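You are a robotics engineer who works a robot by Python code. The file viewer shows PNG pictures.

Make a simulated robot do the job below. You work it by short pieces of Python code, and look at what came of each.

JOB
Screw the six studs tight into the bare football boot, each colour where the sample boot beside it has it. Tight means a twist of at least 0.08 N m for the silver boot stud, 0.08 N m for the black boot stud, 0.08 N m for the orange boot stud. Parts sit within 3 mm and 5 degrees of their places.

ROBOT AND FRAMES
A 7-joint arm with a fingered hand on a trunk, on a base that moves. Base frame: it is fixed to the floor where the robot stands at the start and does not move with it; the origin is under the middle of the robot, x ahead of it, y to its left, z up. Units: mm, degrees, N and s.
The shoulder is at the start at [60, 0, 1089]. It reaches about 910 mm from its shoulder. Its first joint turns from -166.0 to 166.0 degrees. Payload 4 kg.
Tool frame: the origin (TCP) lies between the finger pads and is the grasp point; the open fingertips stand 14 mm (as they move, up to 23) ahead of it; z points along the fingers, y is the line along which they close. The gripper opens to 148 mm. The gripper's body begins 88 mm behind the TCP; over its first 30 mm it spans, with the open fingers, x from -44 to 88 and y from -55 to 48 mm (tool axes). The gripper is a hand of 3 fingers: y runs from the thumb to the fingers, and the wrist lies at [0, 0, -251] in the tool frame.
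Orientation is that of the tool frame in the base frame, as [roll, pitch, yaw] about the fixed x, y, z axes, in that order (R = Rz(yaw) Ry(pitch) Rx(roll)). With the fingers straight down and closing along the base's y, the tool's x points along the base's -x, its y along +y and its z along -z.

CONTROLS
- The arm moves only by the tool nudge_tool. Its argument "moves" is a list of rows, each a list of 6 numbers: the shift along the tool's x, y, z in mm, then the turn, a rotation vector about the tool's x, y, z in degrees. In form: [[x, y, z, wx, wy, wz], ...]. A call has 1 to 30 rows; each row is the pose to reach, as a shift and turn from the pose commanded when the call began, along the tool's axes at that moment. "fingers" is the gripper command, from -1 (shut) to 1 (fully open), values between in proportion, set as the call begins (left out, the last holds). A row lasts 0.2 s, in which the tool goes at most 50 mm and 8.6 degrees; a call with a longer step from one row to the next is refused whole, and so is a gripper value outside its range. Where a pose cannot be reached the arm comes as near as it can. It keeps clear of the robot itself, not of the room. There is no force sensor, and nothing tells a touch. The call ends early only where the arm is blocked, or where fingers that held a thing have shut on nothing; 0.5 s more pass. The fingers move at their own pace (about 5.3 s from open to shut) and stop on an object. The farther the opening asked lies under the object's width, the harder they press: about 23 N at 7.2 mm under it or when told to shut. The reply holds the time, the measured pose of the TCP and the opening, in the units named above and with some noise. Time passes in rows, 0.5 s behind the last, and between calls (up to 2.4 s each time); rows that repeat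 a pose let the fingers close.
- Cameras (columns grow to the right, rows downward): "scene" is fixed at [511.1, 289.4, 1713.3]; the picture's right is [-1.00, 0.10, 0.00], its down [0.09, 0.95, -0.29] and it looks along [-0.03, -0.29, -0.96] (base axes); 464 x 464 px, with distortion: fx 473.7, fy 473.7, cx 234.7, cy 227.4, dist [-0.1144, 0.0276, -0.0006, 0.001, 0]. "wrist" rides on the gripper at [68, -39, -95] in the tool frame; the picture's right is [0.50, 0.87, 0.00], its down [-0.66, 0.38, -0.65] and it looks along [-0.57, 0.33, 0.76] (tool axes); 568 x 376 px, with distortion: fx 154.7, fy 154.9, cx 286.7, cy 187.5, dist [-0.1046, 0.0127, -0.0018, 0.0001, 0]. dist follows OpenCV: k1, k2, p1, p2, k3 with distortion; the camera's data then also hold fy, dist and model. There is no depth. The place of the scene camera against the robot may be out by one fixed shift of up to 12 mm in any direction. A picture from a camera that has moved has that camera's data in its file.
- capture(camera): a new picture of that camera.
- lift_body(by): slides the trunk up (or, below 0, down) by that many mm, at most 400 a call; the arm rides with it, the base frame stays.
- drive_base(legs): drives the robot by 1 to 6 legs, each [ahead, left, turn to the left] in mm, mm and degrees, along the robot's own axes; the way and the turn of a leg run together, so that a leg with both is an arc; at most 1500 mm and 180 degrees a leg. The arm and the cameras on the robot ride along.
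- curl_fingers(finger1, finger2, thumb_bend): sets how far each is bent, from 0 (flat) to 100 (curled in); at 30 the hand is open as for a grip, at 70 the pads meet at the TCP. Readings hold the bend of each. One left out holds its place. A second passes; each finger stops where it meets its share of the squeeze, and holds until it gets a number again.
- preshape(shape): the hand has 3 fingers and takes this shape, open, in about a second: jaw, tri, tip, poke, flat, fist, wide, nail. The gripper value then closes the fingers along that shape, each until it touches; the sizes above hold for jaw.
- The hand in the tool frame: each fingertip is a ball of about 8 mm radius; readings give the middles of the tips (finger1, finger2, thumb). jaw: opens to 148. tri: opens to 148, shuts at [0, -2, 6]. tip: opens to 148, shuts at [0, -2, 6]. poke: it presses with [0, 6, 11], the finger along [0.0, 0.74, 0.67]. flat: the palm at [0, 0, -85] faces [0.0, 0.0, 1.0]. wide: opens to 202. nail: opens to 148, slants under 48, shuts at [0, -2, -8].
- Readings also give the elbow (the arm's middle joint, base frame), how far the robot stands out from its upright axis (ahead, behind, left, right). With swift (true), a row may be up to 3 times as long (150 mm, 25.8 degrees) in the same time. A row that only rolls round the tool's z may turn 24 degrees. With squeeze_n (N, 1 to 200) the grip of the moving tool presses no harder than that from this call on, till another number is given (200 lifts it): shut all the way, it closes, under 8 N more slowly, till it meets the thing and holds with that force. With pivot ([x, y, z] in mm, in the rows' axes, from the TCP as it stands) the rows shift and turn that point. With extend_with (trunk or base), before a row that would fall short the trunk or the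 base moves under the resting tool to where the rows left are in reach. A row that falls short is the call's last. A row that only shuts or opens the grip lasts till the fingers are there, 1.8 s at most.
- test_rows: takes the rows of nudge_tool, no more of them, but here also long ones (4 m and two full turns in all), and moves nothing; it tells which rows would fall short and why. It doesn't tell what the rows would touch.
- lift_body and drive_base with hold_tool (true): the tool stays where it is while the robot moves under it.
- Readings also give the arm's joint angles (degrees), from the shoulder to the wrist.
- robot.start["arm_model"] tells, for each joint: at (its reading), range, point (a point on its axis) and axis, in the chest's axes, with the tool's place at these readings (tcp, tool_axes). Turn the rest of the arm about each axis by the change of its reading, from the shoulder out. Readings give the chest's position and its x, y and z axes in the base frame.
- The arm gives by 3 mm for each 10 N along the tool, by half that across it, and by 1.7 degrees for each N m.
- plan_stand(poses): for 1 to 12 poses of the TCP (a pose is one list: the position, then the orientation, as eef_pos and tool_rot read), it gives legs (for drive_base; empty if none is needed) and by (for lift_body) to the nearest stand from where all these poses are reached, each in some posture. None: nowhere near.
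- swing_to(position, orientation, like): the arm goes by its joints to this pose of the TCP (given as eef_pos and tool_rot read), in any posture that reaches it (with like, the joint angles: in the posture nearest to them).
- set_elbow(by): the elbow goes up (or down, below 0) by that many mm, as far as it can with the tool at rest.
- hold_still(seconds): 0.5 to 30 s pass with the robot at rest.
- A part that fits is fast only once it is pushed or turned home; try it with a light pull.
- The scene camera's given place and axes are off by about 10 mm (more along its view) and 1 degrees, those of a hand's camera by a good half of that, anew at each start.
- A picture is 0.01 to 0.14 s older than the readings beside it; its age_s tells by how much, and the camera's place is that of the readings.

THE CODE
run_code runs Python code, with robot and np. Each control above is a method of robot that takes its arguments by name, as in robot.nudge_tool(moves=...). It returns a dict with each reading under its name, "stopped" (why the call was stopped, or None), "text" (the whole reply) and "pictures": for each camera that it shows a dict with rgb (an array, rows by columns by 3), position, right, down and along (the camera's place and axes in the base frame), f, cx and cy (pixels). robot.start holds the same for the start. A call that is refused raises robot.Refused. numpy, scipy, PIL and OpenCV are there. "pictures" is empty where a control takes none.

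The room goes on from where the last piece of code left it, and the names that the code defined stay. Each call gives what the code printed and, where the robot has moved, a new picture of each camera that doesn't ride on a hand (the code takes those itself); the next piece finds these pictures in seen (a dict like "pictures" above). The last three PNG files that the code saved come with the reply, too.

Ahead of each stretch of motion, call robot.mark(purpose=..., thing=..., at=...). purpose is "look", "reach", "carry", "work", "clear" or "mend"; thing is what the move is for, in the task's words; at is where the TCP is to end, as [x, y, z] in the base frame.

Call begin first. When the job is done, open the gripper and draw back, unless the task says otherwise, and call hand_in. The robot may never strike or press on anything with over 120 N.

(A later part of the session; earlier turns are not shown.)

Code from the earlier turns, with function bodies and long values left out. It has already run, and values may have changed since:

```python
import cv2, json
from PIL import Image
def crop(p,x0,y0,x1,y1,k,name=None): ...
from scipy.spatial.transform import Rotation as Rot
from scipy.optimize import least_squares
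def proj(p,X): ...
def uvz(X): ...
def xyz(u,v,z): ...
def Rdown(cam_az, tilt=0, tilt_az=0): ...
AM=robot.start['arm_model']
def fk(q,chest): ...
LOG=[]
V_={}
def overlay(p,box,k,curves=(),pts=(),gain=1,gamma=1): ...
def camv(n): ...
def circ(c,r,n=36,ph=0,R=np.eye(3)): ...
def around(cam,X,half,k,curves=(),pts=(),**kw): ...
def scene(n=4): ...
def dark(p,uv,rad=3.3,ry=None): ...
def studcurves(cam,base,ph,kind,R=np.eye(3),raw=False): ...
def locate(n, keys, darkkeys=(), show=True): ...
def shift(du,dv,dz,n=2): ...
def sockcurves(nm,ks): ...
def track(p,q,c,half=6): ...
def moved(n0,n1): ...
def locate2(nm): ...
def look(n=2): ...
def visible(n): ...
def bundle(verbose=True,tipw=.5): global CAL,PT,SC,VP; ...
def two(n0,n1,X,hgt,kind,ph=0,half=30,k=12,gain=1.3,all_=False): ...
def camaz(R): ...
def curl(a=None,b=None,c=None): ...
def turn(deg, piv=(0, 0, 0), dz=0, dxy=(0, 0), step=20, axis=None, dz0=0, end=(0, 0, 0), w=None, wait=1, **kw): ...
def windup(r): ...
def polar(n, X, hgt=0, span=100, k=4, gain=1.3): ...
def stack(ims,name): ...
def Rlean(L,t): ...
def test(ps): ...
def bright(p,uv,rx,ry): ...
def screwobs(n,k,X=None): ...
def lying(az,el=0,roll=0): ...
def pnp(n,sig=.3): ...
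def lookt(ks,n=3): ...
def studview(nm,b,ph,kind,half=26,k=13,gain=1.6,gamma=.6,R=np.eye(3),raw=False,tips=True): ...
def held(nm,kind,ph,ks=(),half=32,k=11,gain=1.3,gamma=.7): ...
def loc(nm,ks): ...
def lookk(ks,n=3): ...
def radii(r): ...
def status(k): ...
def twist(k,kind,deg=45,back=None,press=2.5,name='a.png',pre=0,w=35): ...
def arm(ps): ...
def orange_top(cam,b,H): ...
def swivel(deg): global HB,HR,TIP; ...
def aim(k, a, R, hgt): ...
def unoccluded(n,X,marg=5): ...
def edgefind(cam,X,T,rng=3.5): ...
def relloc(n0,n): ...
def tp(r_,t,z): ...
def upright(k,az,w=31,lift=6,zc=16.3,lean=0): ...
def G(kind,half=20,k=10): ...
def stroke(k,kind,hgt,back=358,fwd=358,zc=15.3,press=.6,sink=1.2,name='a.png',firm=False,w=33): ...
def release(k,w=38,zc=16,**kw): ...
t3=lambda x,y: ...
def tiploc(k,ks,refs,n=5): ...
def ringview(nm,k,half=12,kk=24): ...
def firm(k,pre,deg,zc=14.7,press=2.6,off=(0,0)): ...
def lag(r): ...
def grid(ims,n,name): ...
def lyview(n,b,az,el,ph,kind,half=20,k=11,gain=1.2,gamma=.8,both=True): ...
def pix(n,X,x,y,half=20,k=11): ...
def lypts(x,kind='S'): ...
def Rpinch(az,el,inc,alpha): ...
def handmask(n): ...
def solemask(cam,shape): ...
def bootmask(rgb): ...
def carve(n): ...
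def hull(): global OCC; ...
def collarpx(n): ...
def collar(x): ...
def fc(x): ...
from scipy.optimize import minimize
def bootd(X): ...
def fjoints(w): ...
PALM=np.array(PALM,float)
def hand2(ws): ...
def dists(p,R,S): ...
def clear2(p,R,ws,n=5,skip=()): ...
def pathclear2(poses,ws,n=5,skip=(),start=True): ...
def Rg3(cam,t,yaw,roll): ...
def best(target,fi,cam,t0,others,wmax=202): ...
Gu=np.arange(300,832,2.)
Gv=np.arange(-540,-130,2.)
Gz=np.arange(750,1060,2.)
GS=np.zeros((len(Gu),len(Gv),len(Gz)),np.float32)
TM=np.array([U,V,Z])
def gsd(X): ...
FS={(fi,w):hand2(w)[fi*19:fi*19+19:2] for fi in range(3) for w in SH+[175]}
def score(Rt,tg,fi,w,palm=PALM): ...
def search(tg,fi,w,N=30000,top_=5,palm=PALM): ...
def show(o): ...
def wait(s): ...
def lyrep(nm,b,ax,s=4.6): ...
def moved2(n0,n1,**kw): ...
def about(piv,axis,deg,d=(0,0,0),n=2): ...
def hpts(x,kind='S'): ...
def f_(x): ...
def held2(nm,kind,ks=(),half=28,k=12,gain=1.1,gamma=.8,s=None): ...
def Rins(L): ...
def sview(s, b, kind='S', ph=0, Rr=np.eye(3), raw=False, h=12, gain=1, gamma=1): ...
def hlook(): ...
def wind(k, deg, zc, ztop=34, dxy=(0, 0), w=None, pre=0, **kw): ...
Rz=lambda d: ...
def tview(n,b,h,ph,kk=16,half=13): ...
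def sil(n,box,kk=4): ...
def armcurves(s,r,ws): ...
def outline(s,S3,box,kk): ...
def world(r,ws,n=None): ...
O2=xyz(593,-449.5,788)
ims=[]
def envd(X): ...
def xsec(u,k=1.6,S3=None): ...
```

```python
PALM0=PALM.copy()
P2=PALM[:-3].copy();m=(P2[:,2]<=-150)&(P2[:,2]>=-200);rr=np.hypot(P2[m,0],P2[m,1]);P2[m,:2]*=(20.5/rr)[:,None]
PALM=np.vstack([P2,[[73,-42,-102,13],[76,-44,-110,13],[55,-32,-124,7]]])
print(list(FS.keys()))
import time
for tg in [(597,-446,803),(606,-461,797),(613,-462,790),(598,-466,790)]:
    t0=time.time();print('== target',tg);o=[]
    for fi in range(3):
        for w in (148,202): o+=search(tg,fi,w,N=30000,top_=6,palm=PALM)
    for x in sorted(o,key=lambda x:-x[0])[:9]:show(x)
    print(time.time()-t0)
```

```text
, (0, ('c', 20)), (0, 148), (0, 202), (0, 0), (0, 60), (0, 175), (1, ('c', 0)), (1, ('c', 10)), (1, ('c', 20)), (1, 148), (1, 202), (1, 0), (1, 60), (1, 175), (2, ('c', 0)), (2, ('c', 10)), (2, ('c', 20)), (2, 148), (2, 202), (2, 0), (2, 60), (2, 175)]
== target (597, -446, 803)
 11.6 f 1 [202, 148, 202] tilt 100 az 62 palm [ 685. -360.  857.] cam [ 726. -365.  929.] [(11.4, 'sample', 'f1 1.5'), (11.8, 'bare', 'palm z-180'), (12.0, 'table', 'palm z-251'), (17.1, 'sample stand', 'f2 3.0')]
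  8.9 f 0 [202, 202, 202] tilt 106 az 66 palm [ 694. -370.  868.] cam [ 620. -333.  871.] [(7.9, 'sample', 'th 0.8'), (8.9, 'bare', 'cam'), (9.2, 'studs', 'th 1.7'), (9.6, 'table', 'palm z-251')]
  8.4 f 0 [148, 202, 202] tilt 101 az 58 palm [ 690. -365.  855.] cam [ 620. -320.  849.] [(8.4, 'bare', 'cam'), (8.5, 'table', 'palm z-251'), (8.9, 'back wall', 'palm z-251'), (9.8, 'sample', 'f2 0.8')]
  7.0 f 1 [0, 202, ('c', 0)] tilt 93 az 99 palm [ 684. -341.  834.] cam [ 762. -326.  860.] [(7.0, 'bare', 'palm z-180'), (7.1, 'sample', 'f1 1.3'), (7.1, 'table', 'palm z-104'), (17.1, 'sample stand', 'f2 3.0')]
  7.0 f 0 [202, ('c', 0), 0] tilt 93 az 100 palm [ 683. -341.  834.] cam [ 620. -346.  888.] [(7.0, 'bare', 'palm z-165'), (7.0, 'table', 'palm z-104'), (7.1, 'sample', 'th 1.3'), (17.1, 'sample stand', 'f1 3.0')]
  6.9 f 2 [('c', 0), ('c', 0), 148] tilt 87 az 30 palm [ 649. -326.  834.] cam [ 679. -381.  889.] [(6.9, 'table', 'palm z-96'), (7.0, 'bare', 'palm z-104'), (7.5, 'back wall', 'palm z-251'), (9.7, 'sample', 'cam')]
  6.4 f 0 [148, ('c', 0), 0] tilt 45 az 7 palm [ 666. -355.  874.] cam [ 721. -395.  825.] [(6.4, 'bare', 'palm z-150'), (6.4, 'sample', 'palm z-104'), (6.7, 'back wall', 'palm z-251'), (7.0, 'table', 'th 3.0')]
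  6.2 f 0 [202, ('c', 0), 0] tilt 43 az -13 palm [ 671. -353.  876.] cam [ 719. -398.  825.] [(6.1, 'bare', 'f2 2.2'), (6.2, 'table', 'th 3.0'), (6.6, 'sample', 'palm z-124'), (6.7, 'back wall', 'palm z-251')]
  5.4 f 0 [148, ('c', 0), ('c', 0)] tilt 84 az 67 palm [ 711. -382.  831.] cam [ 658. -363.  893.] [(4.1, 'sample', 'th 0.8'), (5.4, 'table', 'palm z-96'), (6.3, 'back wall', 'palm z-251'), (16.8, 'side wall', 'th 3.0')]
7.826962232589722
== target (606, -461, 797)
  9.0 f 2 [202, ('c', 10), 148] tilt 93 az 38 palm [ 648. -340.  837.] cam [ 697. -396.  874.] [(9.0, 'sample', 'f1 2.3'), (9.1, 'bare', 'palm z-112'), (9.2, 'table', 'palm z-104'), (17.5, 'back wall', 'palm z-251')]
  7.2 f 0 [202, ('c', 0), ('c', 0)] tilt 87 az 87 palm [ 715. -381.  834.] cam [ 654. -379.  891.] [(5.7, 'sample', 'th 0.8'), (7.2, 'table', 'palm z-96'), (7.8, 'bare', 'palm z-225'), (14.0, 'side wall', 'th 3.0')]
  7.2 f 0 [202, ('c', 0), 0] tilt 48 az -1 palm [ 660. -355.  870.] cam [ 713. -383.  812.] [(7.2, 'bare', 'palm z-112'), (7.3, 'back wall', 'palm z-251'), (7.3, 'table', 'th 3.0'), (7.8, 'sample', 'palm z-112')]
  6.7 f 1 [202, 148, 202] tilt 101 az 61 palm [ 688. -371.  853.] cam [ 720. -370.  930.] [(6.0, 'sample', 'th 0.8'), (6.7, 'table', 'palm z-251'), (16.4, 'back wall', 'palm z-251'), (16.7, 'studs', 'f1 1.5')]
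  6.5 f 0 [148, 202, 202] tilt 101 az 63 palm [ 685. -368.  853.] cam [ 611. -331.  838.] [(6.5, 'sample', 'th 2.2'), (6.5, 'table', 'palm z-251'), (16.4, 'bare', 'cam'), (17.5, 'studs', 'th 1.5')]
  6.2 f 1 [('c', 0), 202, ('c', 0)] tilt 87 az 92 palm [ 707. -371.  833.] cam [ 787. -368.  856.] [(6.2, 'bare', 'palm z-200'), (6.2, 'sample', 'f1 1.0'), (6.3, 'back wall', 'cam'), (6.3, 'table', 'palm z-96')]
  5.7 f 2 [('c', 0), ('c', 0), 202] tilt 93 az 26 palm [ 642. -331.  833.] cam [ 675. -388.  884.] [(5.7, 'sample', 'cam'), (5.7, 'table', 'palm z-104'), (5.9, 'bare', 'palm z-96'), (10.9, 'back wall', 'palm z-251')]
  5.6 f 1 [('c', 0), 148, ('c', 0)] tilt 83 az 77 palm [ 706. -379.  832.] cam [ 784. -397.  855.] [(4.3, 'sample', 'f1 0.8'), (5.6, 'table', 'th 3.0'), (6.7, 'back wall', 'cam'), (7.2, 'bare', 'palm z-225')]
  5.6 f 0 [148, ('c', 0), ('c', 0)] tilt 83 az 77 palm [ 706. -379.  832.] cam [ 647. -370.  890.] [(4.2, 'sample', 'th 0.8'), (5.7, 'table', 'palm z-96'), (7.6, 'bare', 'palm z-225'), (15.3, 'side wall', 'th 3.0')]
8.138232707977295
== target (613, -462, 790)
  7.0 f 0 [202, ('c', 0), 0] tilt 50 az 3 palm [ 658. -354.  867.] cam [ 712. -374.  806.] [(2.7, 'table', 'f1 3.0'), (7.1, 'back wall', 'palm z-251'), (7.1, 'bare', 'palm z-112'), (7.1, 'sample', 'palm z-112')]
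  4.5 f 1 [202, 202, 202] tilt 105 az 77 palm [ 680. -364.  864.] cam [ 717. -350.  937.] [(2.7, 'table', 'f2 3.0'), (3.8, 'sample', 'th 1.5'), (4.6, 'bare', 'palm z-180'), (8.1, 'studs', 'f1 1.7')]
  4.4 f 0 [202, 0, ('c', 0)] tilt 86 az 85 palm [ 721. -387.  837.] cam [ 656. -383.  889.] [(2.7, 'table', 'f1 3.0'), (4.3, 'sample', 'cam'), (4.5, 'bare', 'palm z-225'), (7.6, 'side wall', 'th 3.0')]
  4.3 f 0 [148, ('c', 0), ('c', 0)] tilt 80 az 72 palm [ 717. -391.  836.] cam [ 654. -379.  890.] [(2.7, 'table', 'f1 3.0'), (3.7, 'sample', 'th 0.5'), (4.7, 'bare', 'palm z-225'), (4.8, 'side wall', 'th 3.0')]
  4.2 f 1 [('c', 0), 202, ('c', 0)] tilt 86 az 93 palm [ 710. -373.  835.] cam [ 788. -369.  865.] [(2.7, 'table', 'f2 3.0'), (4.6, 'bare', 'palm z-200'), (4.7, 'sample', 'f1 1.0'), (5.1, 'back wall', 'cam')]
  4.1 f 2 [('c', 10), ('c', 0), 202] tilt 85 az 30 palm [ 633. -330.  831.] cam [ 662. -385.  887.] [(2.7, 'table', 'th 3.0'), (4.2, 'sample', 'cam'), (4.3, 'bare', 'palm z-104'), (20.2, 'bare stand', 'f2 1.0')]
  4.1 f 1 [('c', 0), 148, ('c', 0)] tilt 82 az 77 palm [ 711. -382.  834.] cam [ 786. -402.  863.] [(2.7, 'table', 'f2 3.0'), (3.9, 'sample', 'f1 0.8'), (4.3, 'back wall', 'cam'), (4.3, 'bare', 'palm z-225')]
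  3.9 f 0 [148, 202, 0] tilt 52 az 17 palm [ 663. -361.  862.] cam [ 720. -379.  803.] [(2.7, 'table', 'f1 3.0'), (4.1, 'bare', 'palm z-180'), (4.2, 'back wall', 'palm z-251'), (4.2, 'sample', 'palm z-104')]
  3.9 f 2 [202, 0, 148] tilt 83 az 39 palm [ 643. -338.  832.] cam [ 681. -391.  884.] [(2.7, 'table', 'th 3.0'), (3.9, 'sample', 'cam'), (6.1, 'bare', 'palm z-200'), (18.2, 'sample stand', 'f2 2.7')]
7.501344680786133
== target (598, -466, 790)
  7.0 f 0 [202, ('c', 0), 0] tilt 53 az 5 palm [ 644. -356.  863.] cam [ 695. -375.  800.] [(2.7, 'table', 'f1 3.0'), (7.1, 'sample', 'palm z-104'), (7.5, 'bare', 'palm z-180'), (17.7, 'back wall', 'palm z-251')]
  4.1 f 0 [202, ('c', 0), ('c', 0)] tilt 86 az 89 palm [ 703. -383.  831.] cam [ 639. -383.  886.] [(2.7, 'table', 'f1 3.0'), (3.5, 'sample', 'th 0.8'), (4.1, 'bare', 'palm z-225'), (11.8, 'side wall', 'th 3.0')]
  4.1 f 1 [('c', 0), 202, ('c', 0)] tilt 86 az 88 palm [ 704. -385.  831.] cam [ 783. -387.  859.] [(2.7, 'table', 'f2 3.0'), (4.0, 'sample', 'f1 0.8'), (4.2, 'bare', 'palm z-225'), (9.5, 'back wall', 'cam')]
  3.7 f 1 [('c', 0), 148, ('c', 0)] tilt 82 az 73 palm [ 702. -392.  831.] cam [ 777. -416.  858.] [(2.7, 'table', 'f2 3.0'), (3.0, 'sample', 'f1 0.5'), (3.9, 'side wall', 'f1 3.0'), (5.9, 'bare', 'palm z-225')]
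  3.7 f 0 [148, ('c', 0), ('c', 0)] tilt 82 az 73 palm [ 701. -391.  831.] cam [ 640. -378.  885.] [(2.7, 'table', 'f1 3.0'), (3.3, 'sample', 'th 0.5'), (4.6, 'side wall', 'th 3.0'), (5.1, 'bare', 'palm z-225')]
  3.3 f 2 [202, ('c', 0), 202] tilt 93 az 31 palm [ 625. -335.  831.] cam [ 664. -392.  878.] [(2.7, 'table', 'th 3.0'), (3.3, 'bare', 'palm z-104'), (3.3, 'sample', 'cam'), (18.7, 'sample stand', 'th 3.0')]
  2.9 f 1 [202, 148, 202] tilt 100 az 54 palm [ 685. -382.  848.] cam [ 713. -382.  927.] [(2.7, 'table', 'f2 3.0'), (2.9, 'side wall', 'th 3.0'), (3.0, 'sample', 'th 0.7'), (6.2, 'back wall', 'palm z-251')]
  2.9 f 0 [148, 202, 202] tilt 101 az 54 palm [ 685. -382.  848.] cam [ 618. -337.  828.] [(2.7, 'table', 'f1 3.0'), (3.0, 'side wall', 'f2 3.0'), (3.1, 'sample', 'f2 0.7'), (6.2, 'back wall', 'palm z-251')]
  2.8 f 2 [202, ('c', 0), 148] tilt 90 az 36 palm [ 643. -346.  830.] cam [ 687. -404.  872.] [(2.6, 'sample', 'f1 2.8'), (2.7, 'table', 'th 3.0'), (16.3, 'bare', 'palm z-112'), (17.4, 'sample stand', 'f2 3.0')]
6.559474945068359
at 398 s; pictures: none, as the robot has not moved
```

```python
def Rb(t,az,roll):
    # table-frame rotation: wrist leans toward az by t, camera underneath (turned by roll)
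    return TM@Rdown(az+roll,t,az)
TIPI=[18,37,56]
def clr(p,Rt,S,wall=4):
    X=p+S[:,:3]@Rt.T;d=gsd(X)-S[:,3]
    low=np.zeros(len(S),bool)
    for i in TIPI:low[i-3:i+1]=True
    d=np.where(low&(X[:,2]<806),d+6,d)
    d=np.minimum(d,806+0.025*(X[:,1]+521)-X[:,0]-S[:,3]-wall)
    return d
def smin(d,k=1.5): m=d.min();return m-np.log(np.exp(-k*(d-m)).sum())/k
def optB(tg,ws,x0=(50,5,-10),fi=0):
    S=hand2(ws);tip=S[TIPI[fi],:3]
    def f(x):
        Rt=Rb(*x);return -smin(clr(np.array(tg)-Rt@tip,Rt,S))
    best_=min((minimize(f,np.array(x0)+d,method='Nelder-Mead',options=dict(xatol=.05,fatol=.01,initial_simplex=np.array(x0)+d+np.vstack([np.zeros(3),4*np.eye(3)]))) for d in (np.zeros(3),np.array([-8,-8,8]),np.array([0,8,8]))),key=lambda s:s.fun)
    x=best_.x;Rt=Rb(*x);p=np.array(tg)-Rt@tip
    print(tg,ws,'x',x.round(1),'palm',(p-100*Rt[:,2]).round(),'wrist',(p-251*Rt[:,2]).round(),'thumb',(p+Rt@S[56,:3]).round(),clear2(TM.T@p,TM.T@Rt,ws,5))
    return p,Rt,x
for tg in [(598,-468,791),(598,-465,795),(598,-468,808)]:
    for ws in (202,175,148,[202,('c',0),0],[148,('c',0),0],[148,33,33]):
        optB(tg,ws)
```

```text
(598, -468, 791) 202 x [49.4 10.2 -6.3] palm [ 618. -363.  881.] wrist [ 731. -343.  979.] thumb [ 578. -281.  775.] [(-12.0, 'table', 'th 3.0'), (-11.2, 'bare stand', 'th 3.0'), (-5.6, 'sample', 'palm z-104'), (3.9, 'bare', 'palm z-180'), (11.2, 'studs', 'palm z-225')]
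(598, -468, 791) 175 x [67.8 14.6 -4.9] palm [ 649. -365.  866.] wrist [ 784. -329.  923.] thumb [ 561. -306.  778.] [(-9.8, 'bare stand', 'th 3.0'), (-9.5, 'table', 'th 3.0'), (-4.2, 'sample', 'palm z-96'), (2.5, 'back wall', 'palm z-251'), (10.9, 'bare', 'palm z-180')]
(598, -468, 791) 148 x [66.6 18.3 -7. ] palm [ 655. -370.  862.] wrist [ 786. -326.  922.] thumb [ 560. -332.  775.] [(-12.2, 'table', 'th 3.0'), (-6.2, 'sample', 'palm z-96'), (-0.8, 'back wall', 'palm z-251'), (13.1, 'bare stand', 'th 3.0'), (13.2, 'bare', 'palm z-200')]
(598, -468, 791) [202, ('c', 0), 0] x [ 52.4   5.  -18.3] palm [ 644. -357.  862.] wrist [ 764. -347.  954.] thumb [ 564. -359.  792.] [(3.7, 'table', 'f1 3.0'), (7.0, 'sample', 'palm z-104'), (7.9, 'bare', 'palm z-180'), (18.0, 'back wall', 'palm z-251'), (19.7, 'sample stand', 'f1 3.0')]
(598, -468, 791) [148, ('c', 0), 0] x [ 56.1  18.5 -23.9] palm [ 651. -364.  857.] wrist [ 770. -325.  941.] thumb [ 570. -387.  793.] [(1.7, 'sample', 'palm z-96'), (2.0, 'table', 'th 1.0'), (3.0, 'bare', 'palm z-200'), (9.0, 'sample stand', 'th 3.0'), (12.0, 'back wall', 'palm z-251')]
(598, -468, 791) [148, 33, 33] x [ 57.7  19.1 -21.1] palm [ 650. -364.  858.] wrist [ 770. -323.  939.] thumb [ 570. -376.  786.] [(-1.7, 'table', 'th 3.0'), (0.5, 'sample', 'palm z-96'), (1.8, 'bare', 'palm z-200'), (12.3, 'back wall', 'palm z-251'), (15.6, 'studs', 'palm z-200')]
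(598, -465, 795) 202 x [48.7  9.4 -6.9] palm [ 619. -360.  885.] wrist [ 731. -341.  984.] thumb [ 582. -278.  778.] [(-9.3, 'table', 'th 3.0'), (-8.0, 'bare stand', 'th 3.0'), (-2.8, 'sample', 'palm z-96'), (3.0, 'bare', 'palm z-180'), (11.0, 'studs', 'palm z-200')]
(598, -465, 795) 175 x [66.6 13.3 -6.4] palm [ 650. -362.  869.] wrist [ 785. -330.  929.] thumb [ 567. -302.  778.] [(-9.3, 'bare stand', 'th 3.0'), (-9.3, 'table', 'th 3.0'), (-3.1, 'sample', 'palm z-96'), (1.3, 'back wall', 'palm z-251'), (8.9, 'bare', 'palm z-180')]
(598, -465, 795) 148 x [66.9 19.7 -7.7] palm [ 653. -365.  865.] wrist [ 784. -318.  925.] thumb [ 558. -330.  778.] [(-9.7, 'table', 'th 3.0'), (-3.6, 'sample', 'palm z-96'), (1.7, 'back wall', 'palm z-251'), (5.8, 'bare', 'palm z-200'), (10.3, 'bare stand', 'th 3.0')]
(598, -465, 795) [202, ('c', 0), 0] x [ 51.6   2.4 -19.9] palm [ 650. -356.  864.] wrist [ 768. -351.  958.] thumb [ 571. -354.  794.] [(6.4, 'table', 'th 3.0'), (8.7, 'bare', 'palm z-165'), (8.8, 'sample', 'palm z-112'), (13.2, 'back wall', 'palm z-251'), (19.3, 'sample stand', 'f1 3.0')]
(598, -465, 795) [148, ('c', 0), 0] x [ 56.1  17.3 -25.3] palm [ 654. -362.  860.] wrist [ 774. -325.  944.] thumb [ 572. -383.  795.] [(3.8, 'sample', 'palm z-96'), (3.9, 'table', 'th 1.0'), (4.4, 'bare', 'palm z-200'), (8.3, 'back wall', 'palm z-251'), (14.4, 'sample stand', 'th 3.0')]
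(598, -465, 795) [148, 33, 33] x [ 58.1  17.9 -22.2] palm [ 653. -362.  860.] wrist [ 775. -323.  940.] thumb [ 573. -372.  788.] [(0.8, 'table', 'th 3.0'), (2.7, 'sample', 'palm z-96'), (3.4, 'bare', 'palm z-200'), (7.8, 'back wall', 'palm z-251'), (17.3, 'studs', 'palm z-200')]
(598, -468, 808) 202 x [65.7  8.8 -9.4] palm [ 646. -358.  879.] wrist [ 782. -336.  941.] thumb [ 582. -282.  780.] [(-7.3, 'table', 'th 3.0'), (-7.0, 'bare stand', 'th 3.0'), (-0.8, 'sample', 'palm z-104'), (4.5, 'bare', 'palm z-165'), (5.6, 'back wall', 'palm z-251')]
(598, -468, 808) 175 x [73.4 19.2 -6.5] palm [ 647. -358.  873.] wrist [ 784. -310.  916.] thumb [ 549. -310.  790.] [(-5.4, 'bare stand', 'th 3.0'), (-0.4, 'bare', 'palm z-200'), (-0.2, 'sample', 'palm z-96'), (-0.0, 'table', 'cam'), (4.0, 'back wall', 'palm z-251')]
(598, -468, 808) 148 x [ 69.8  22.6 -12. ] palm [ 652. -361.  868.] wrist [ 783. -307.  920.] thumb [ 554. -336.  780.] [(-7.0, 'table', 'th 3.0'), (-1.4, 'sample', 'palm z-96'), (-1.1, 'bare', 'palm z-200'), (2.9, 'back wall', 'palm z-251'), (15.0, 'bare stand', 'th 3.0')]
(598, -468, 808) [202, ('c', 0), 0] x [ 50.6   4.7 -28.3] palm [ 654. -354.  866.] wrist [ 771. -345.  962.] thumb [ 577. -356.  793.] [(6.1, 'sample', 'f1 1.0'), (6.2, 'table', 'th 3.0'), (6.8, 'bare', 'palm z-165'), (10.6, 'back wall', 'palm z-251'), (17.6, 'studs', 'palm z-180')]
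(598, -468, 808) [148, ('c', 0), 0] x [ 53.   18.  -36.1] palm [ 658. -363.  865.] wrist [ 773. -325.  956.] thumb [ 581. -384.  795.] [(4.0, 'bare', 'palm z-180'), (4.1, 'sample', 'palm z-104'), (4.1, 'table', 'th 1.0'), (7.9, 'back wall', 'palm z-251'), (14.3, 'studs', 'palm z-180')]
(598, -468, 808) [148, 33, 33] x [ 55.2  18.2 -32. ] palm [ 657. -362.  866.] wrist [ 774. -324.  952.] thumb [ 582. -375.  788.] [(0.6, 'table', 'th 3.0'), (3.0, 'bare', 'palm z-180'), (3.4, 'sample', 'palm z-104'), (7.1, 'back wall', 'palm z-251'), (14.0, 'studs', 'palm z-180')]
at 398 s; pictures: none, as the robot has not moved
```

```python
def studd(X,c0=(590,-449,788),c1=(602,-451,788)):
    a=np.array(c0,float);b=np.array(c1,float);t=np.clip((X-a)@(b-a)/((b-a)@(b-a)),0,1);return np.linalg.norm(X-a-t[:,None]*(b-a),axis=1)-9
def optfree(wss,x0,quiet=False):
    S=[hand2(ws) for ws in wss]
    def f(x):
        Rt=Rb(*x[3:]);p=x[:3]+100*Rt[:,2]
        return -smin(np.concatenate([np.minimum(clr(p,Rt,s),studd(p+s[:,:3]@Rt.T)-s[:,3]) for s in S]))
    s=minimize(f,x0,method='Nelder-Mead',options=dict(xatol=.05,fatol=.01,maxfev=3000,initial_simplex=np.array(x0)+np.vstack([np.zeros(6),5*np.eye(6)])));x=s.x
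    Rt=Rb(*x[3:]);p=x[:3]+100*Rt[:,2];print(x.round(1),round(-s.fun,1))
    for ws in (wss[0],wss[-1]):print('   ',ws,clear2(TM.T@p,TM.T@Rt,ws,4),(p+hand2(ws)[TIPI,:3]@Rt.T).round().tolist())
    return x
for x0 in ([640,-354,885,45,0,0],[600,-354,900,30,0,0],[670,-354,890,35,0,0]):
    optfree([30,60,100,148,175,202],np.array(x0,float))
def pose6(p,Rt): return [float(t) for t in np.r_[TM.T@p,Rot.from_matrix(TM.T@Rt).as_euler('xyz',degrees=True)]]
pB,RB,xB=optB((598,-468,791),[202,('c',0),0])
print(robot.plan_stand(poses=[pose6(pB,RB)])['text'])
```

```text
[ 637.2 -353.5  885.3   45.     4.6    1.2] -2.2
    30 [(0.2, 'bare', 'palm z-124'), (0.3, 'sample', 'palm z-112'), (12.0, 'studs', 'palm z-180'), (14.5, 'table', 'f1 3.0')] [[573.0, -378.0, 802.0], [546.0, -361.0, 826.0], [569.0, -339.0, 802.0]]
    202 [(-3.8, 'table', 'f1 3.0'), (0.2, 'bare', 'palm z-124'), (0.3, 'sample', 'palm z-112'), (12.0, 'studs', 'palm z-180')] [[623.0, -448.0, 783.0], [499.0, -367.0, 900.0], [605.0, -260.0, 786.0]]
[ 615.  -353.6  895.6   25.8   -2.3    0.7] -0.7
    30 [(1.5, 'bare', 'palm z-124'), (2.1, 'sample', 'palm z-112'), (7.8, 'table', 'f1 3.0'), (14.0, 'studs', 'palm z-136')] [[579.0, -372.0, 795.0], [548.0, -351.0, 810.0], [580.0, -332.0, 795.0]]
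    202 [(1.5, 'bare', 'palm z-124'), (2.1, 'sample', 'palm z-112'), (5.3, 'table', 'f1 3.0'), (14.0, 'studs', 'palm z-136')] [[623.0, -448.0, 793.0], [479.0, -349.0, 864.0], [629.0, -259.0, 794.0]]
[ 657.7 -353.5  880.    51.3   -3.4   -0. ] -1.5
    30 [(0.5, 'sample', 'palm z-112'), (0.9, 'bare', 'palm z-124'), (5.5, 'back wall', 'palm z-251'), (17.5, 'table', 'th 3.0')] [[581.0, -369.0, 805.0], [561.0, -348.0, 832.0], [583.0, -329.0, 805.0]]
    202 [(-4.4, 'table', 'th 3.0'), (0.5, 'sample', 'palm z-112'), (0.9, 'bare', 'palm z-124'), (5.5, 'back wall', 'palm z-251')] [[618.0, -446.0, 783.0], [522.0, -345.0, 910.0], [629.0, -257.0, 783.0]]
(598, -468, 791) [202, ('c', 0), 0] x [ 52.4   5.  -18.3] palm [ 644. -357.  862.] wrist [ 764. -347.  954.] thumb [ 564. -359.  792.] [(3.7, 'table', 'f1 3.0'), (7.0, 'sample', 'palm z-104'), (7.9, 'bare', 'palm z-180'), (18.0, 'back wall', 'palm z-251'), (19.7, 'sample stand', 'f1 3.0')]
legs: [[225.0, 0.0, 0.0]]
by: 0.0
at 398 s; pictures: scene
```

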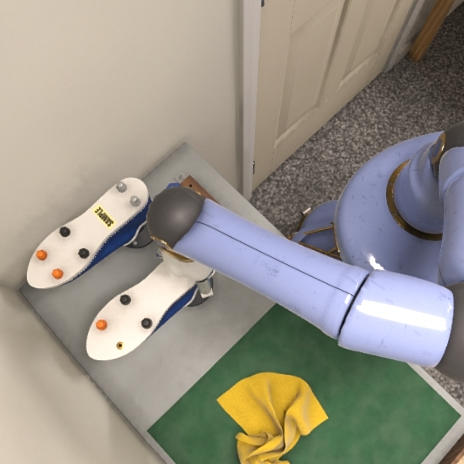

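```python
fj0=fjoints
FIST=np.array([(37,-88),(38.5,-41),(16.6,-19),(-4,-5.)])
def fjoints(w):
    if isinstance(w,tuple) and w[1]>70:
        t=(w[1]-70)/30;return fj0(0)*(1-t)+t*FIST
    return fj0(w)
for tg in [(598,-468,791),(598,-465,795),(598,-455,806),(618,-455,792)]:
    for ws in ([202,('c',0),('c',100)],[148,('c',0),('c',100)],[148,148,('c',100)]):
        optB(tg,ws,(52,12,-20))
crop(V_['w153'],380,0,568,300,4,'a.png')
print([n for n in V_ if (uvz(camv(n)['along'])[0]<-.45)])
```

```text
(598, -468, 791) [202, ('c', 0), ('c', 100)] x [ 50.5   4.  -20.6] palm [ 647. -357.  860.] wrist [ 763. -349.  956.] thumb [ 572. -365.  802.] [(3.7, 'table', 'f1 3.0'), (8.5, 'sample', 'palm z-104'), (9.3, 'bare', 'palm z-180'), (18.3, 'back wall', 'palm z-251'), (19.7, 'sample stand', 'f1 3.0')]
(598, -468, 791) [148, ('c', 0), ('c', 100)] x [ 54.1  17.7 -27.9] palm [ 653. -364.  855.] wrist [ 770. -327.  944.] thumb [ 579. -390.  803.] [(3.7, 'sample', 'palm z-96'), (3.7, 'table', 'f1 3.0'), (4.8, 'bare', 'palm z-200'), (11.4, 'back wall', 'palm z-251'), (16.5, 'sample stand', 'th 3.0')]
(598, -468, 791) [148, 148, ('c', 100)] x [ 54.1  17.7 -27.9] palm [ 653. -364.  855.] wrist [ 770. -327.  944.] thumb [ 579. -390.  803.] [(3.7, 'sample', 'palm z-96'), (3.7, 'table', 'f1 3.0'), (4.8, 'bare', 'palm z-200'), (11.4, 'back wall', 'palm z-251'), (16.5, 'sample stand', 'th 3.0')]
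(598, -465, 795) [202, ('c', 0), ('c', 100)] x [ 49.4   1.6 -22.5] palm [ 652. -356.  863.] wrist [ 767. -352.  961.] thumb [ 578. -360.  803.] [(7.7, 'table', 'f1 3.0'), (9.6, 'bare', 'palm z-165'), (9.7, 'sample', 'palm z-112'), (14.0, 'back wall', 'palm z-251'), (19.3, 'sample stand', 'f1 3.0')]
(598, -465, 795) [148, ('c', 0), ('c', 100)] x [ 52.3  16.3 -30.9] palm [ 656. -363.  859.] wrist [ 771. -329.  951.] thumb [ 583. -386.  804.] [(5.6, 'sample', 'palm z-96'), (5.7, 'table', 'th 1.0'), (5.8, 'bare', 'palm z-180'), (9.9, 'back wall', 'palm z-251'), (17.5, 'studs', 'palm z-200')]
(598, -465, 795) [148, 148, ('c', 100)] x [ 52.3  16.3 -30.9] palm [ 656. -363.  859.] wrist [ 771. -329.  951.] thumb [ 583. -386.  804.] [(5.6, 'sample', 'palm z-96'), (5.7, 'table', 'th 1.0'), (5.8, 'bare', 'palm z-180'), (9.9, 'back wall', 'palm z-251'), (17.5, 'studs', 'palm z-200')]
(598, -455, 806) [202, ('c', 0), ('c', 100)] x [ 40.2  -4.9 -32.9] palm [ 668. -352.  869.] wrist [ 765. -360.  985.] thumb [ 604. -348.  799.] [(8.2, 'sample', 'f1 1.0'), (8.6, 'bare', 'palm z-124'), (8.9, 'table', 'th 2.0'), (12.3, 'back wall', 'palm z-251'), (15.4, 'bare stand', 'f2 3.0')]
(598, -455, 806) [148, ('c', 0), ('c', 100)] x [ 43.4  13.3 -46.9] palm [ 668. -358.  867.] wrist [ 769. -334.  976.] thumb [ 602. -374.  800.] [(5.4, 'bare', 'palm z-165'), (5.5, 'sample', 'f1 1.0'), (7.5, 'table', 'th 1.0'), (9.3, 'back wall', 'palm z-251'), (14.3, 'studs', 'palm z-180')]
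(598, -455, 806) [148, 148, ('c', 100)] x [ 43.4  13.3 -46.9] palm [ 668. -358.  867.] wrist [ 769. -334.  976.] thumb [ 602. -374.  800.] [(5.4, 'bare', 'palm z-165'), (5.5, 'sample', 'f1 1.0'), (7.5, 'table', 'th 1.0'), (9.3, 'back wall', 'palm z-251'), (14.3, 'studs', 'palm z-180')]
(618, -455, 792) [202, ('c', 0), ('c', 100)] x [ 37.   -7.6 -22. ] palm [ 672. -354.  871.] wrist [ 762. -366.  992.] thumb [ 613. -348.  797.] [(4.7, 'table', 'f1 3.0'), (8.9, 'bare', 'palm z-112'), (9.2, 'sample', 'palm z-112'), (13.2, 'back wall', 'palm z-251'), (20.2, 'bare stand', 'f2 3.0')]
(618, -455, 792) [148, ('c', 0), ('c', 100)] x [ 40.   13.1 -35.4] palm [ 672. -359.  868.] wrist [ 766. -337.  984.] thumb [ 610. -375.  798.] [(4.7, 'table', 'f1 3.0'), (6.9, 'sample', 'palm z-112'), (7.3, 'bare', 'palm z-165'), (11.5, 'back wall', 'palm z-251'), (16.5, 'studs', 'palm z-180')]
(618, -455, 792) [148, 148, ('c', 100)] x [ 40.   13.1 -35.4] palm [ 672. -359.  868.] wrist [ 766. -337.  984.] thumb [ 610. -375.  798.] [(4.7, 'table', 'f1 3.0'), (6.9, 'sample', 'palm z-112'), (7.3, 'bare', 'palm z-165'), (11.5, 'back wall', 'palm z-251'), (16.5, 'studs', 'palm z-180')]
['w19', 'w37', 'w41', 'w48', 'w49', 'w50', 'w66', 'w68', 'w85', 'w92', 'w93', 'w107', 'w115', 'w116', 'w117', 'w118', 'w119', 'w120', 'w131', 'w132', 'w133', 'w134', 'w135', 'w136', 'w137', 'w138', 'w144', 'w145', 'w146', 'w147']
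at 398 s; pictures: a.png
```

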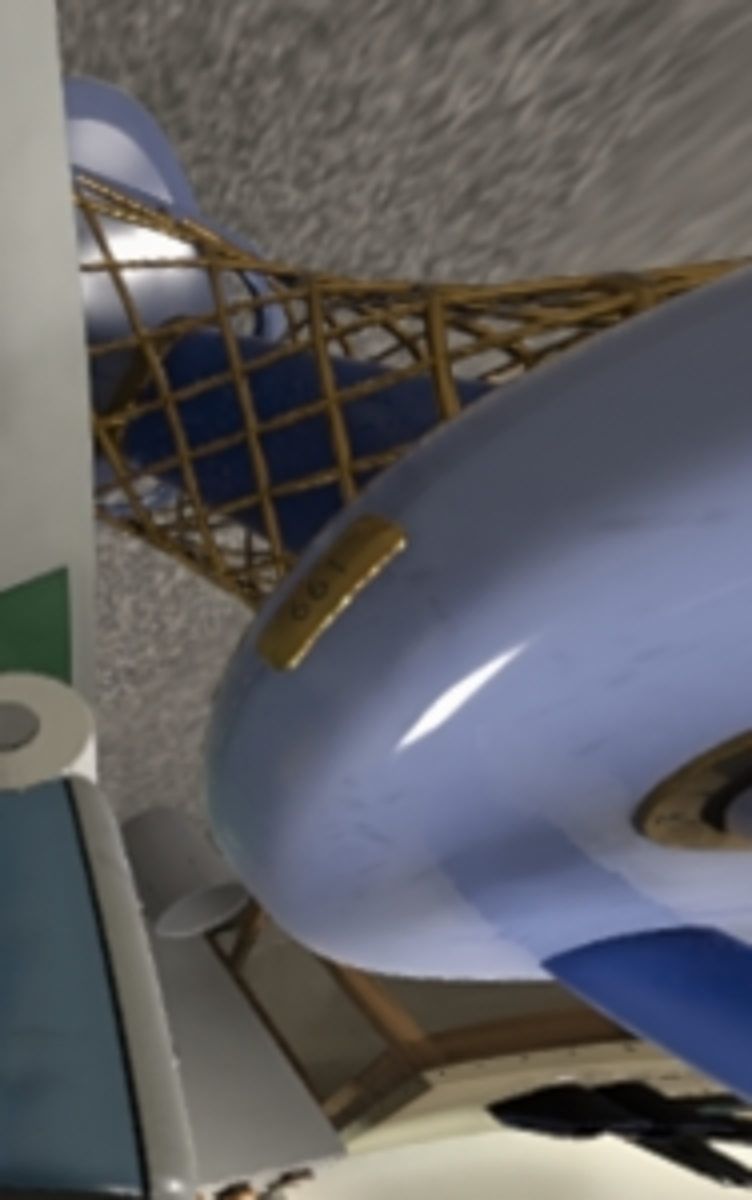

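```python
ims=[]
for n in ['w135','w107','w146']:
    cam=camv(n);cs=[]
    for z,r_ in((780,150),(880,200),(600,120)):
        cs.append(proj(cam,circ(np.array([76,50,z]),r_,60)))
    cs.append((proj(cam,np.array([[76,50,z] for z in range(0,1100,50)])),(0,255,0)))
    ims.append(overlay(cam,(0,0,568,376),2,cs))
ims[0].save('a.png');ims[1].save('b.png');ims[2].save('c.png')
```

```text
at 398 s; pictures: a.png, b.png, c.png
```

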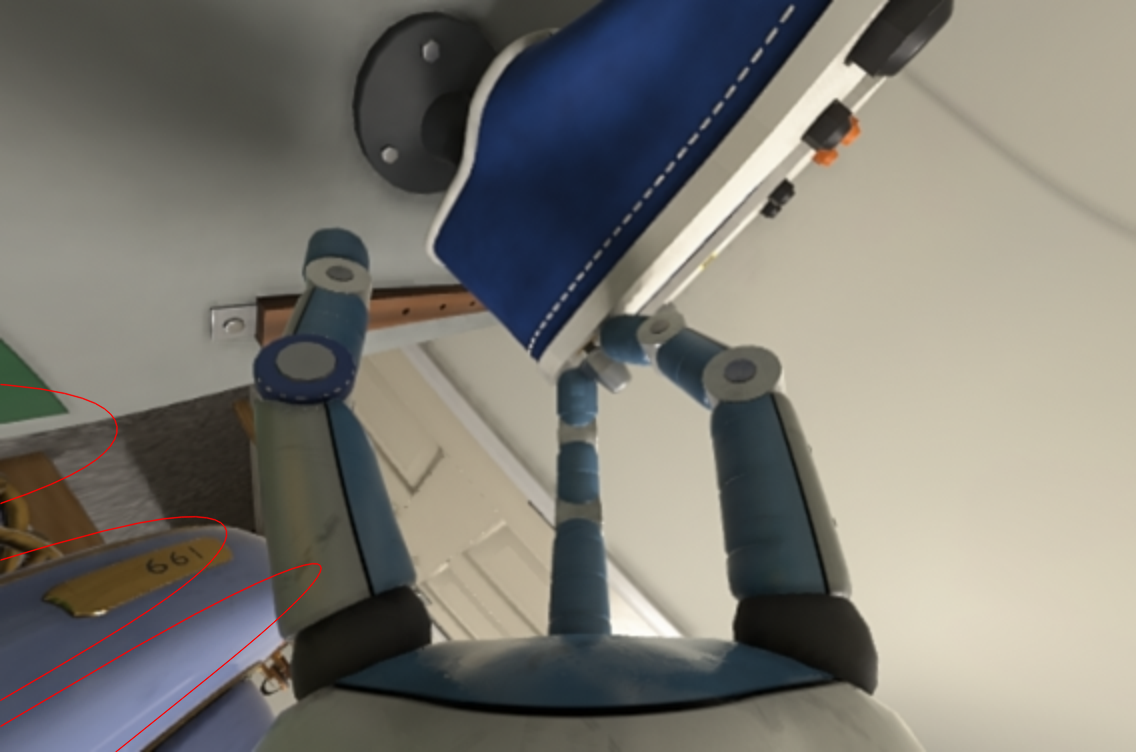

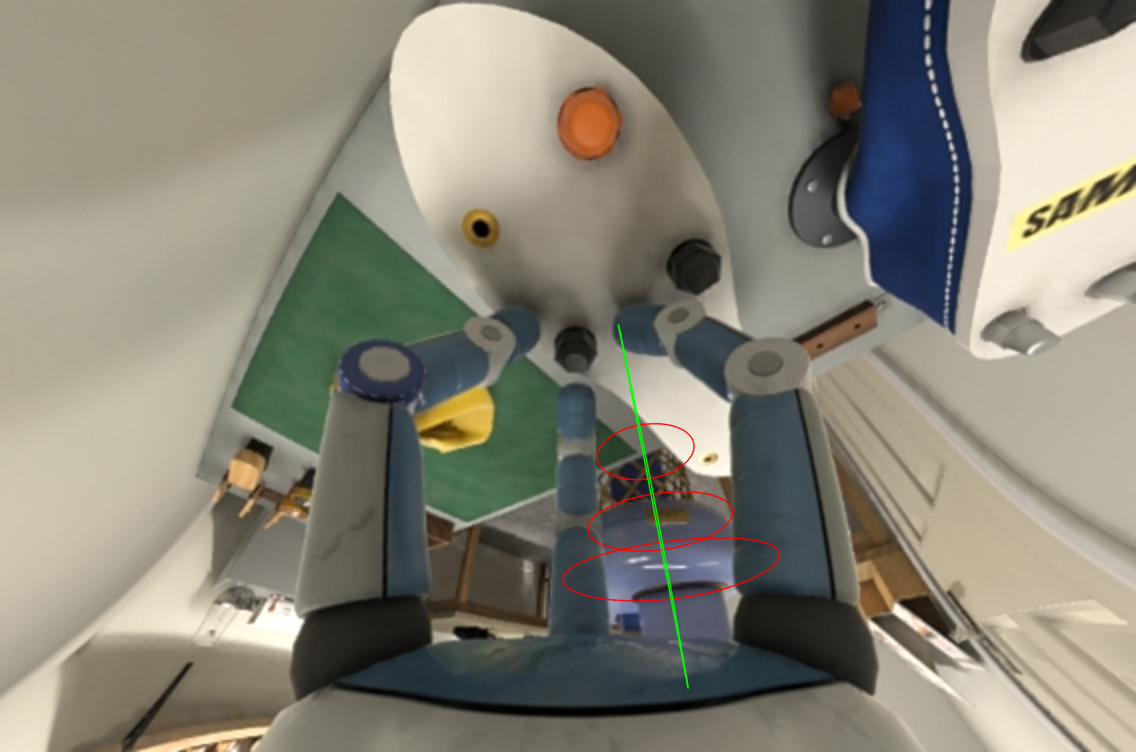

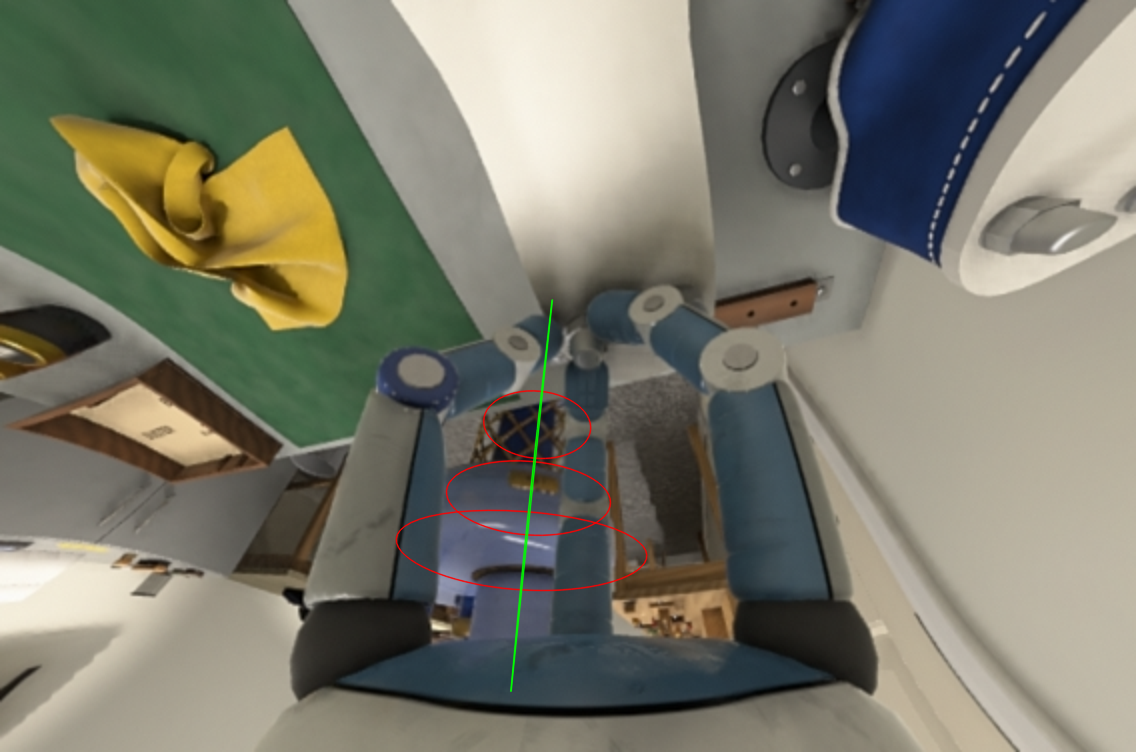

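```python
ims=[]
for n,c in (('w0',[0,0]),('w1',[76,51])):
    cam=camv(n);cs=[proj(cam,circ(np.array([*c,60.]),286,90)),(proj(cam,circ(xyz(130,-155,60),300,90)),(0,255,0)),(proj(cam,[xyz(333,v,0) for v in range(-500,300,50)]),(0,255,255))]
    ims.append(overlay(cam,(0,0,568,376),2,cs,gain=1.2,gamma=.7))
ims[0].save('a.png');ims[1].save('b.png')
s=scene()
overlay(s,(200,0,464,330),4,[proj(s,circ(np.array([76,51,60.]),286,90)),(proj(s,circ(xyz(130,-155,60),300,90)),(0,255,0)),(proj(s,circ(np.array([76,50,880.]),200,90)),(255,255,0)),(proj(s,[xyz(u,-505,0) for u in range(-600,400,50)]),(0,255,255))]).save('c.png')
print(robot.start['stands out'])
```

```text
[430.0, 341.0, 325.0, 312.0]
at 398 s; pictures: a.png, b.png, c.png
```

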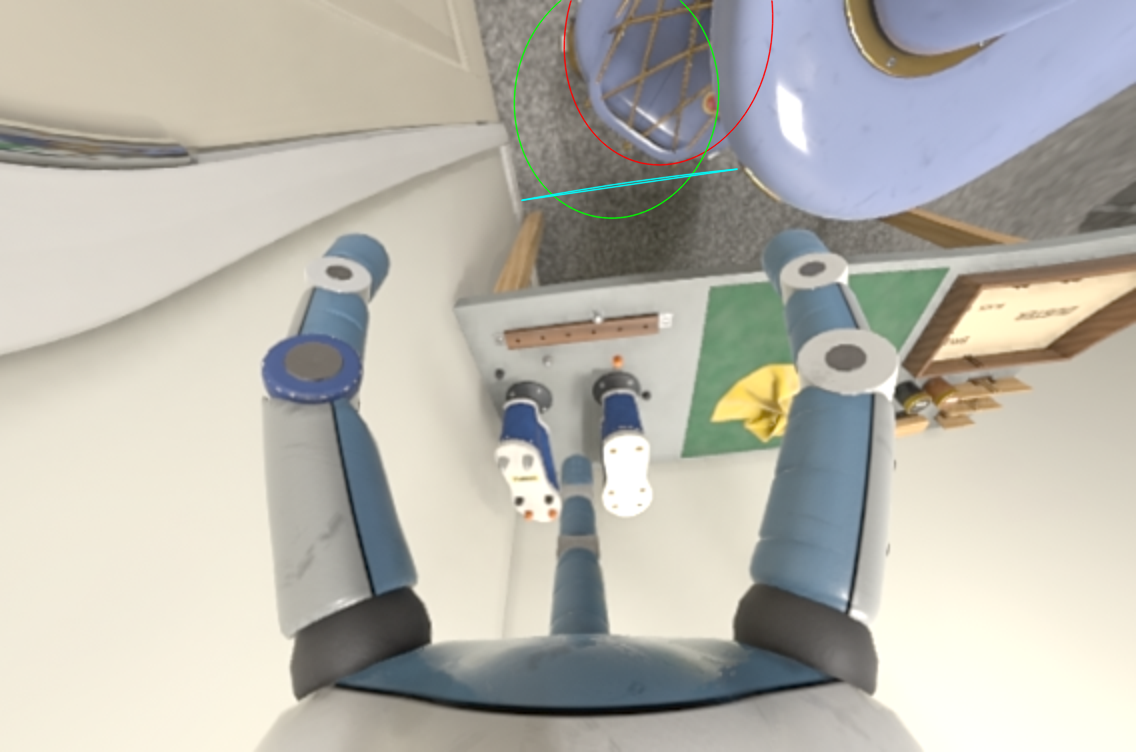

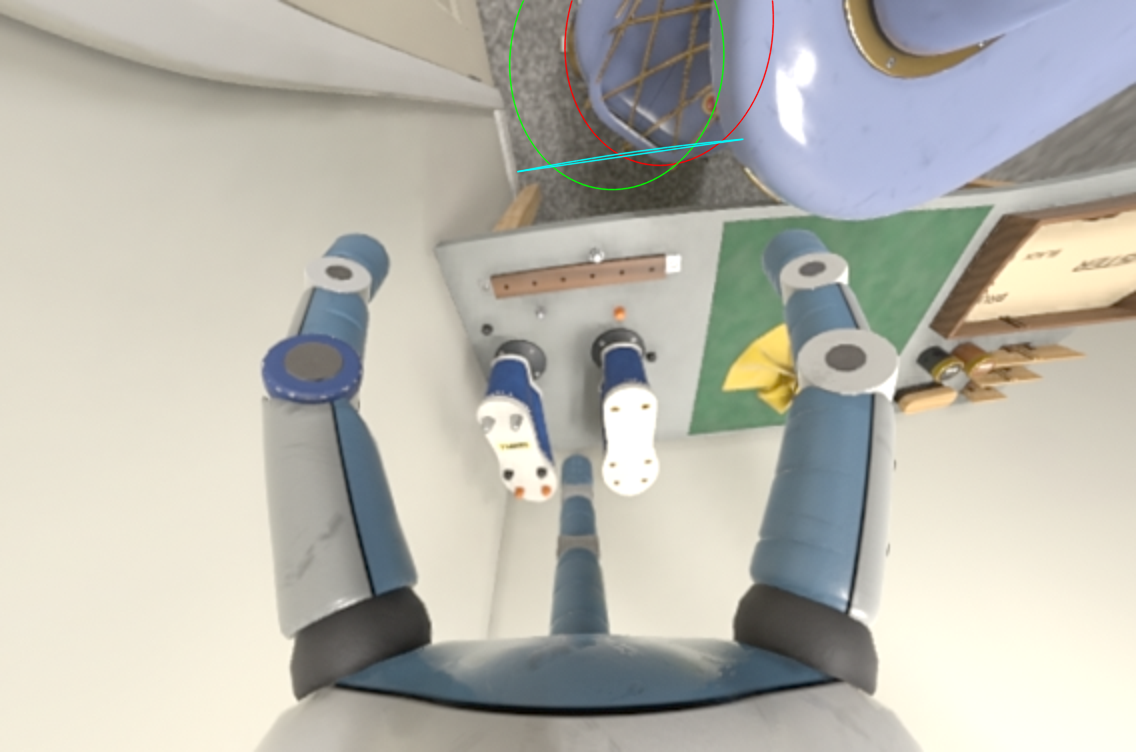

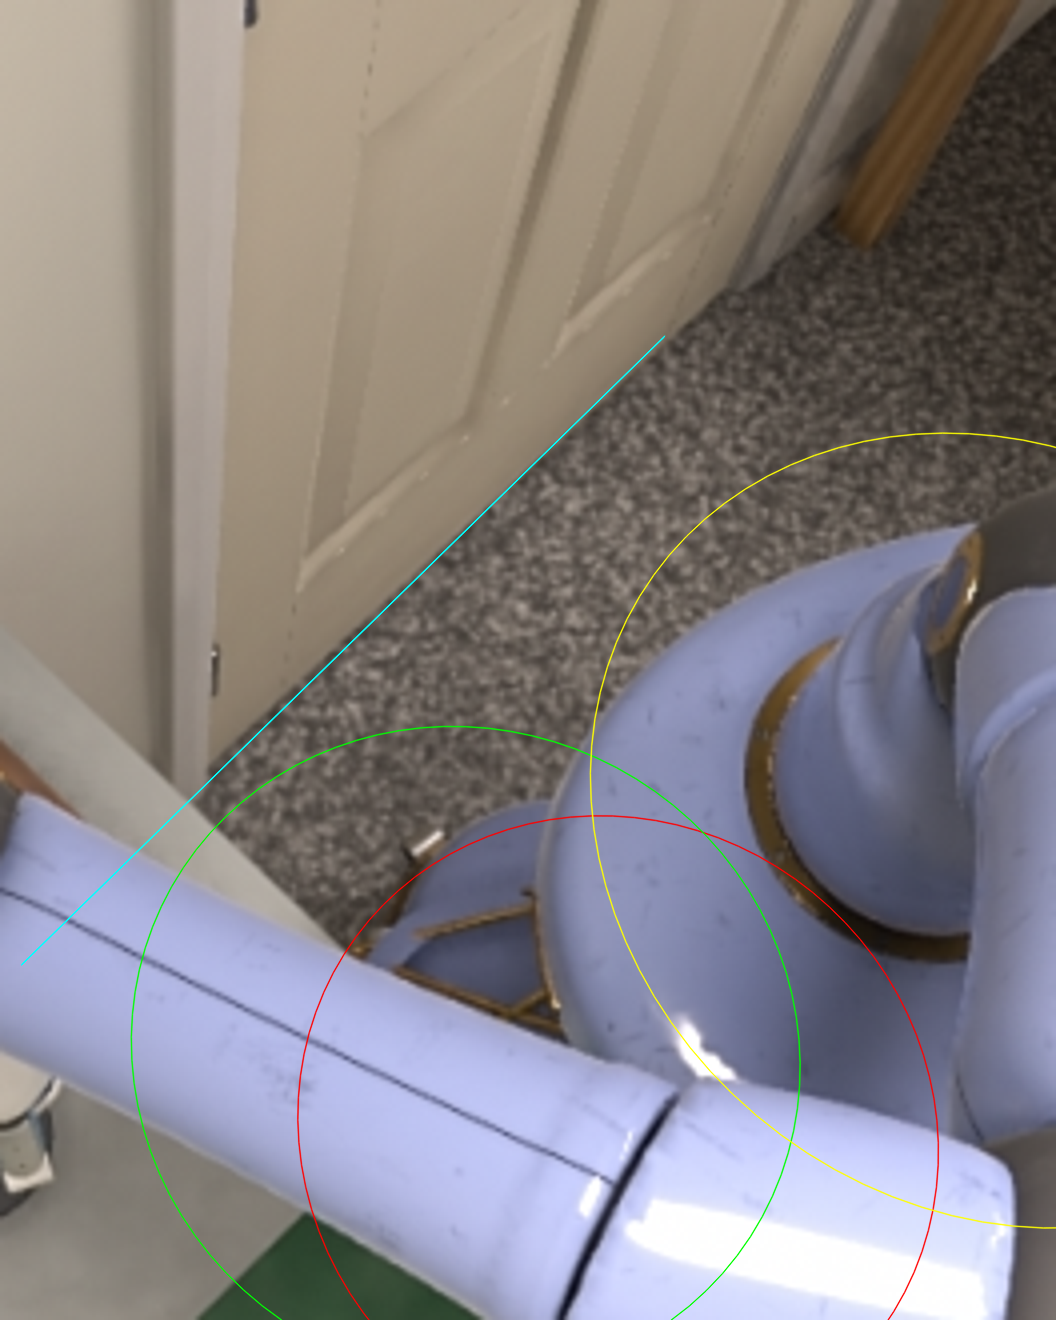

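```python
def ikup(p,R,chest,q0,wz=.02):
    def f(q):
        a,b,P_=fk(q,chest);return np.r_[a-p,300*Rot.from_matrix(b@R.T).as_rotvec(),wz*(P_[3][2]-1700),0.001*(q-q0)]
    lo,hi=np.array(AM['range']).T
    s=least_squares(f,np.clip(q0,lo+1,hi-1),bounds=(lo,hi));return s.x,np.linalg.norm(s.fun[:6])
def fore(q,ch):
    P_=uvz(fk(q,ch)[2]);X=np.array([P_[5]*(1-t)+P_[3]*t for t in np.linspace(0,1,40)]);return round(float((envd(X)-38).min()),1),P_[3].round()
pB,RB,xB=optB((598,-467,792),[148,('c',0),('c',100)],(52,12,-20))
for uv,dz in (((135,-150),0),((135,-150),50),((150,-150),50),((150,-120),50)):
    ch=xyz(*uv,1089+dz);q=np.array([-20,30,-20,80,20,80,20.])
    q,e=ikup(xyz(560,-353,990),Rdown(0),ch,q);print(uv,dz,q.round(),round(e,1))
    for f in np.linspace(.2,1,5):
        Rt=Rb(*(xB*f));q,e=ikup(TM.T@(pB*f+np.array([560,-353,990])*(1-f)),TM.T@Rt,ch,q)
    print('    B',q.round(),round(e,1),fore(q,ch))
    Rt=Rb(49,0,0);q,e=ikup(xyz(570,-353,800),TM.T@Rt,ch,q);print('    P',q.round(),round(e,1),fore(q,ch))
    q,e=ikup(xyz(430,-353,800),TM.T@Rt,ch,q);print('    X',q.round(),round(e,1),fore(q,ch))
```

```text
(598, -467, 792) [148, ('c', 0), ('c', 100)] x [ 54.2  17.3 -28.2] palm [ 654. -364.  856.] wrist [ 771. -327.  944.] thumb [ 579. -389.  803.] [(4.4, 'sample', 'palm z-96'), (4.6, 'table', 'th 1.0'), (5.3, 'bare', 'palm z-200'), (10.1, 'back wall', 'palm z-251'), (17.6, 'studs', 'palm z-200')]
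(135, -150) 0 [-15.  16.  -0. 110.   0.  54.  96.] 0.1
    B [-25.  77.  -0.  54. -25.  98. 125.] 0.4 (0.3, array([ 509., -265., 1128.]))
    P [-22.  73.  -0.  58. -12.  96. 108.] 0.4 (13.4, array([ 502., -279., 1151.]))
    X [-18.  57.  -0.  99. -16.  72. 111.] 0.2 (13.4, array([ 463., -294., 1244.]))
(135, -150) 50 [-15.  21.  -0. 113.   0.  46.  96.] 0.1
    B [-25.  85.  -0.  46. -25.  98. 125.] 0.5 (1.0, array([ 511., -266., 1132.]))
    P [-22.  81.  -0.  52. -12.  95. 108.] 0.4 (13.4, array([ 507., -281., 1158.]))
    X [-18.  64.  -0.  95. -17.  69. 112.] 0.2 (13.4, array([ 480., -300., 1254.]))
(150, -150) 50 [-14.  19.  -0. 116.   0.  45.  95.] 0.1
    B [-25.  82.  -0.  54. -25.  94. 127.] 0.4 (2.3, array([ 526., -267., 1151.]))
    P [-22.  78.  -0.  59. -12.  91. 109.] 0.4 (13.3, array([ 520., -282., 1174.]))
    X [-17.  63.  -0.  99. -17.  66. 113.] 0.2 (13.4, array([ 491., -303., 1260.]))
(150, -120) 50 [-10.  21.  -0. 113.   0.  46.  92.] 0.1
    B [-22.  83.  -0.  50. -27.  95. 124.] 0.5 (2.4, array([ 522., -253., 1141.]))
    P [-19.  80.  -0.  55. -14.  93. 106.] 0.4 (13.4, array([ 516., -268., 1164.]))
    X [-13.  64.  -0.  96. -20.  68. 111.] 0.2 (13.4, array([ 486., -291., 1255.]))
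at 398 s; pictures: none, as the robot has not moved
```

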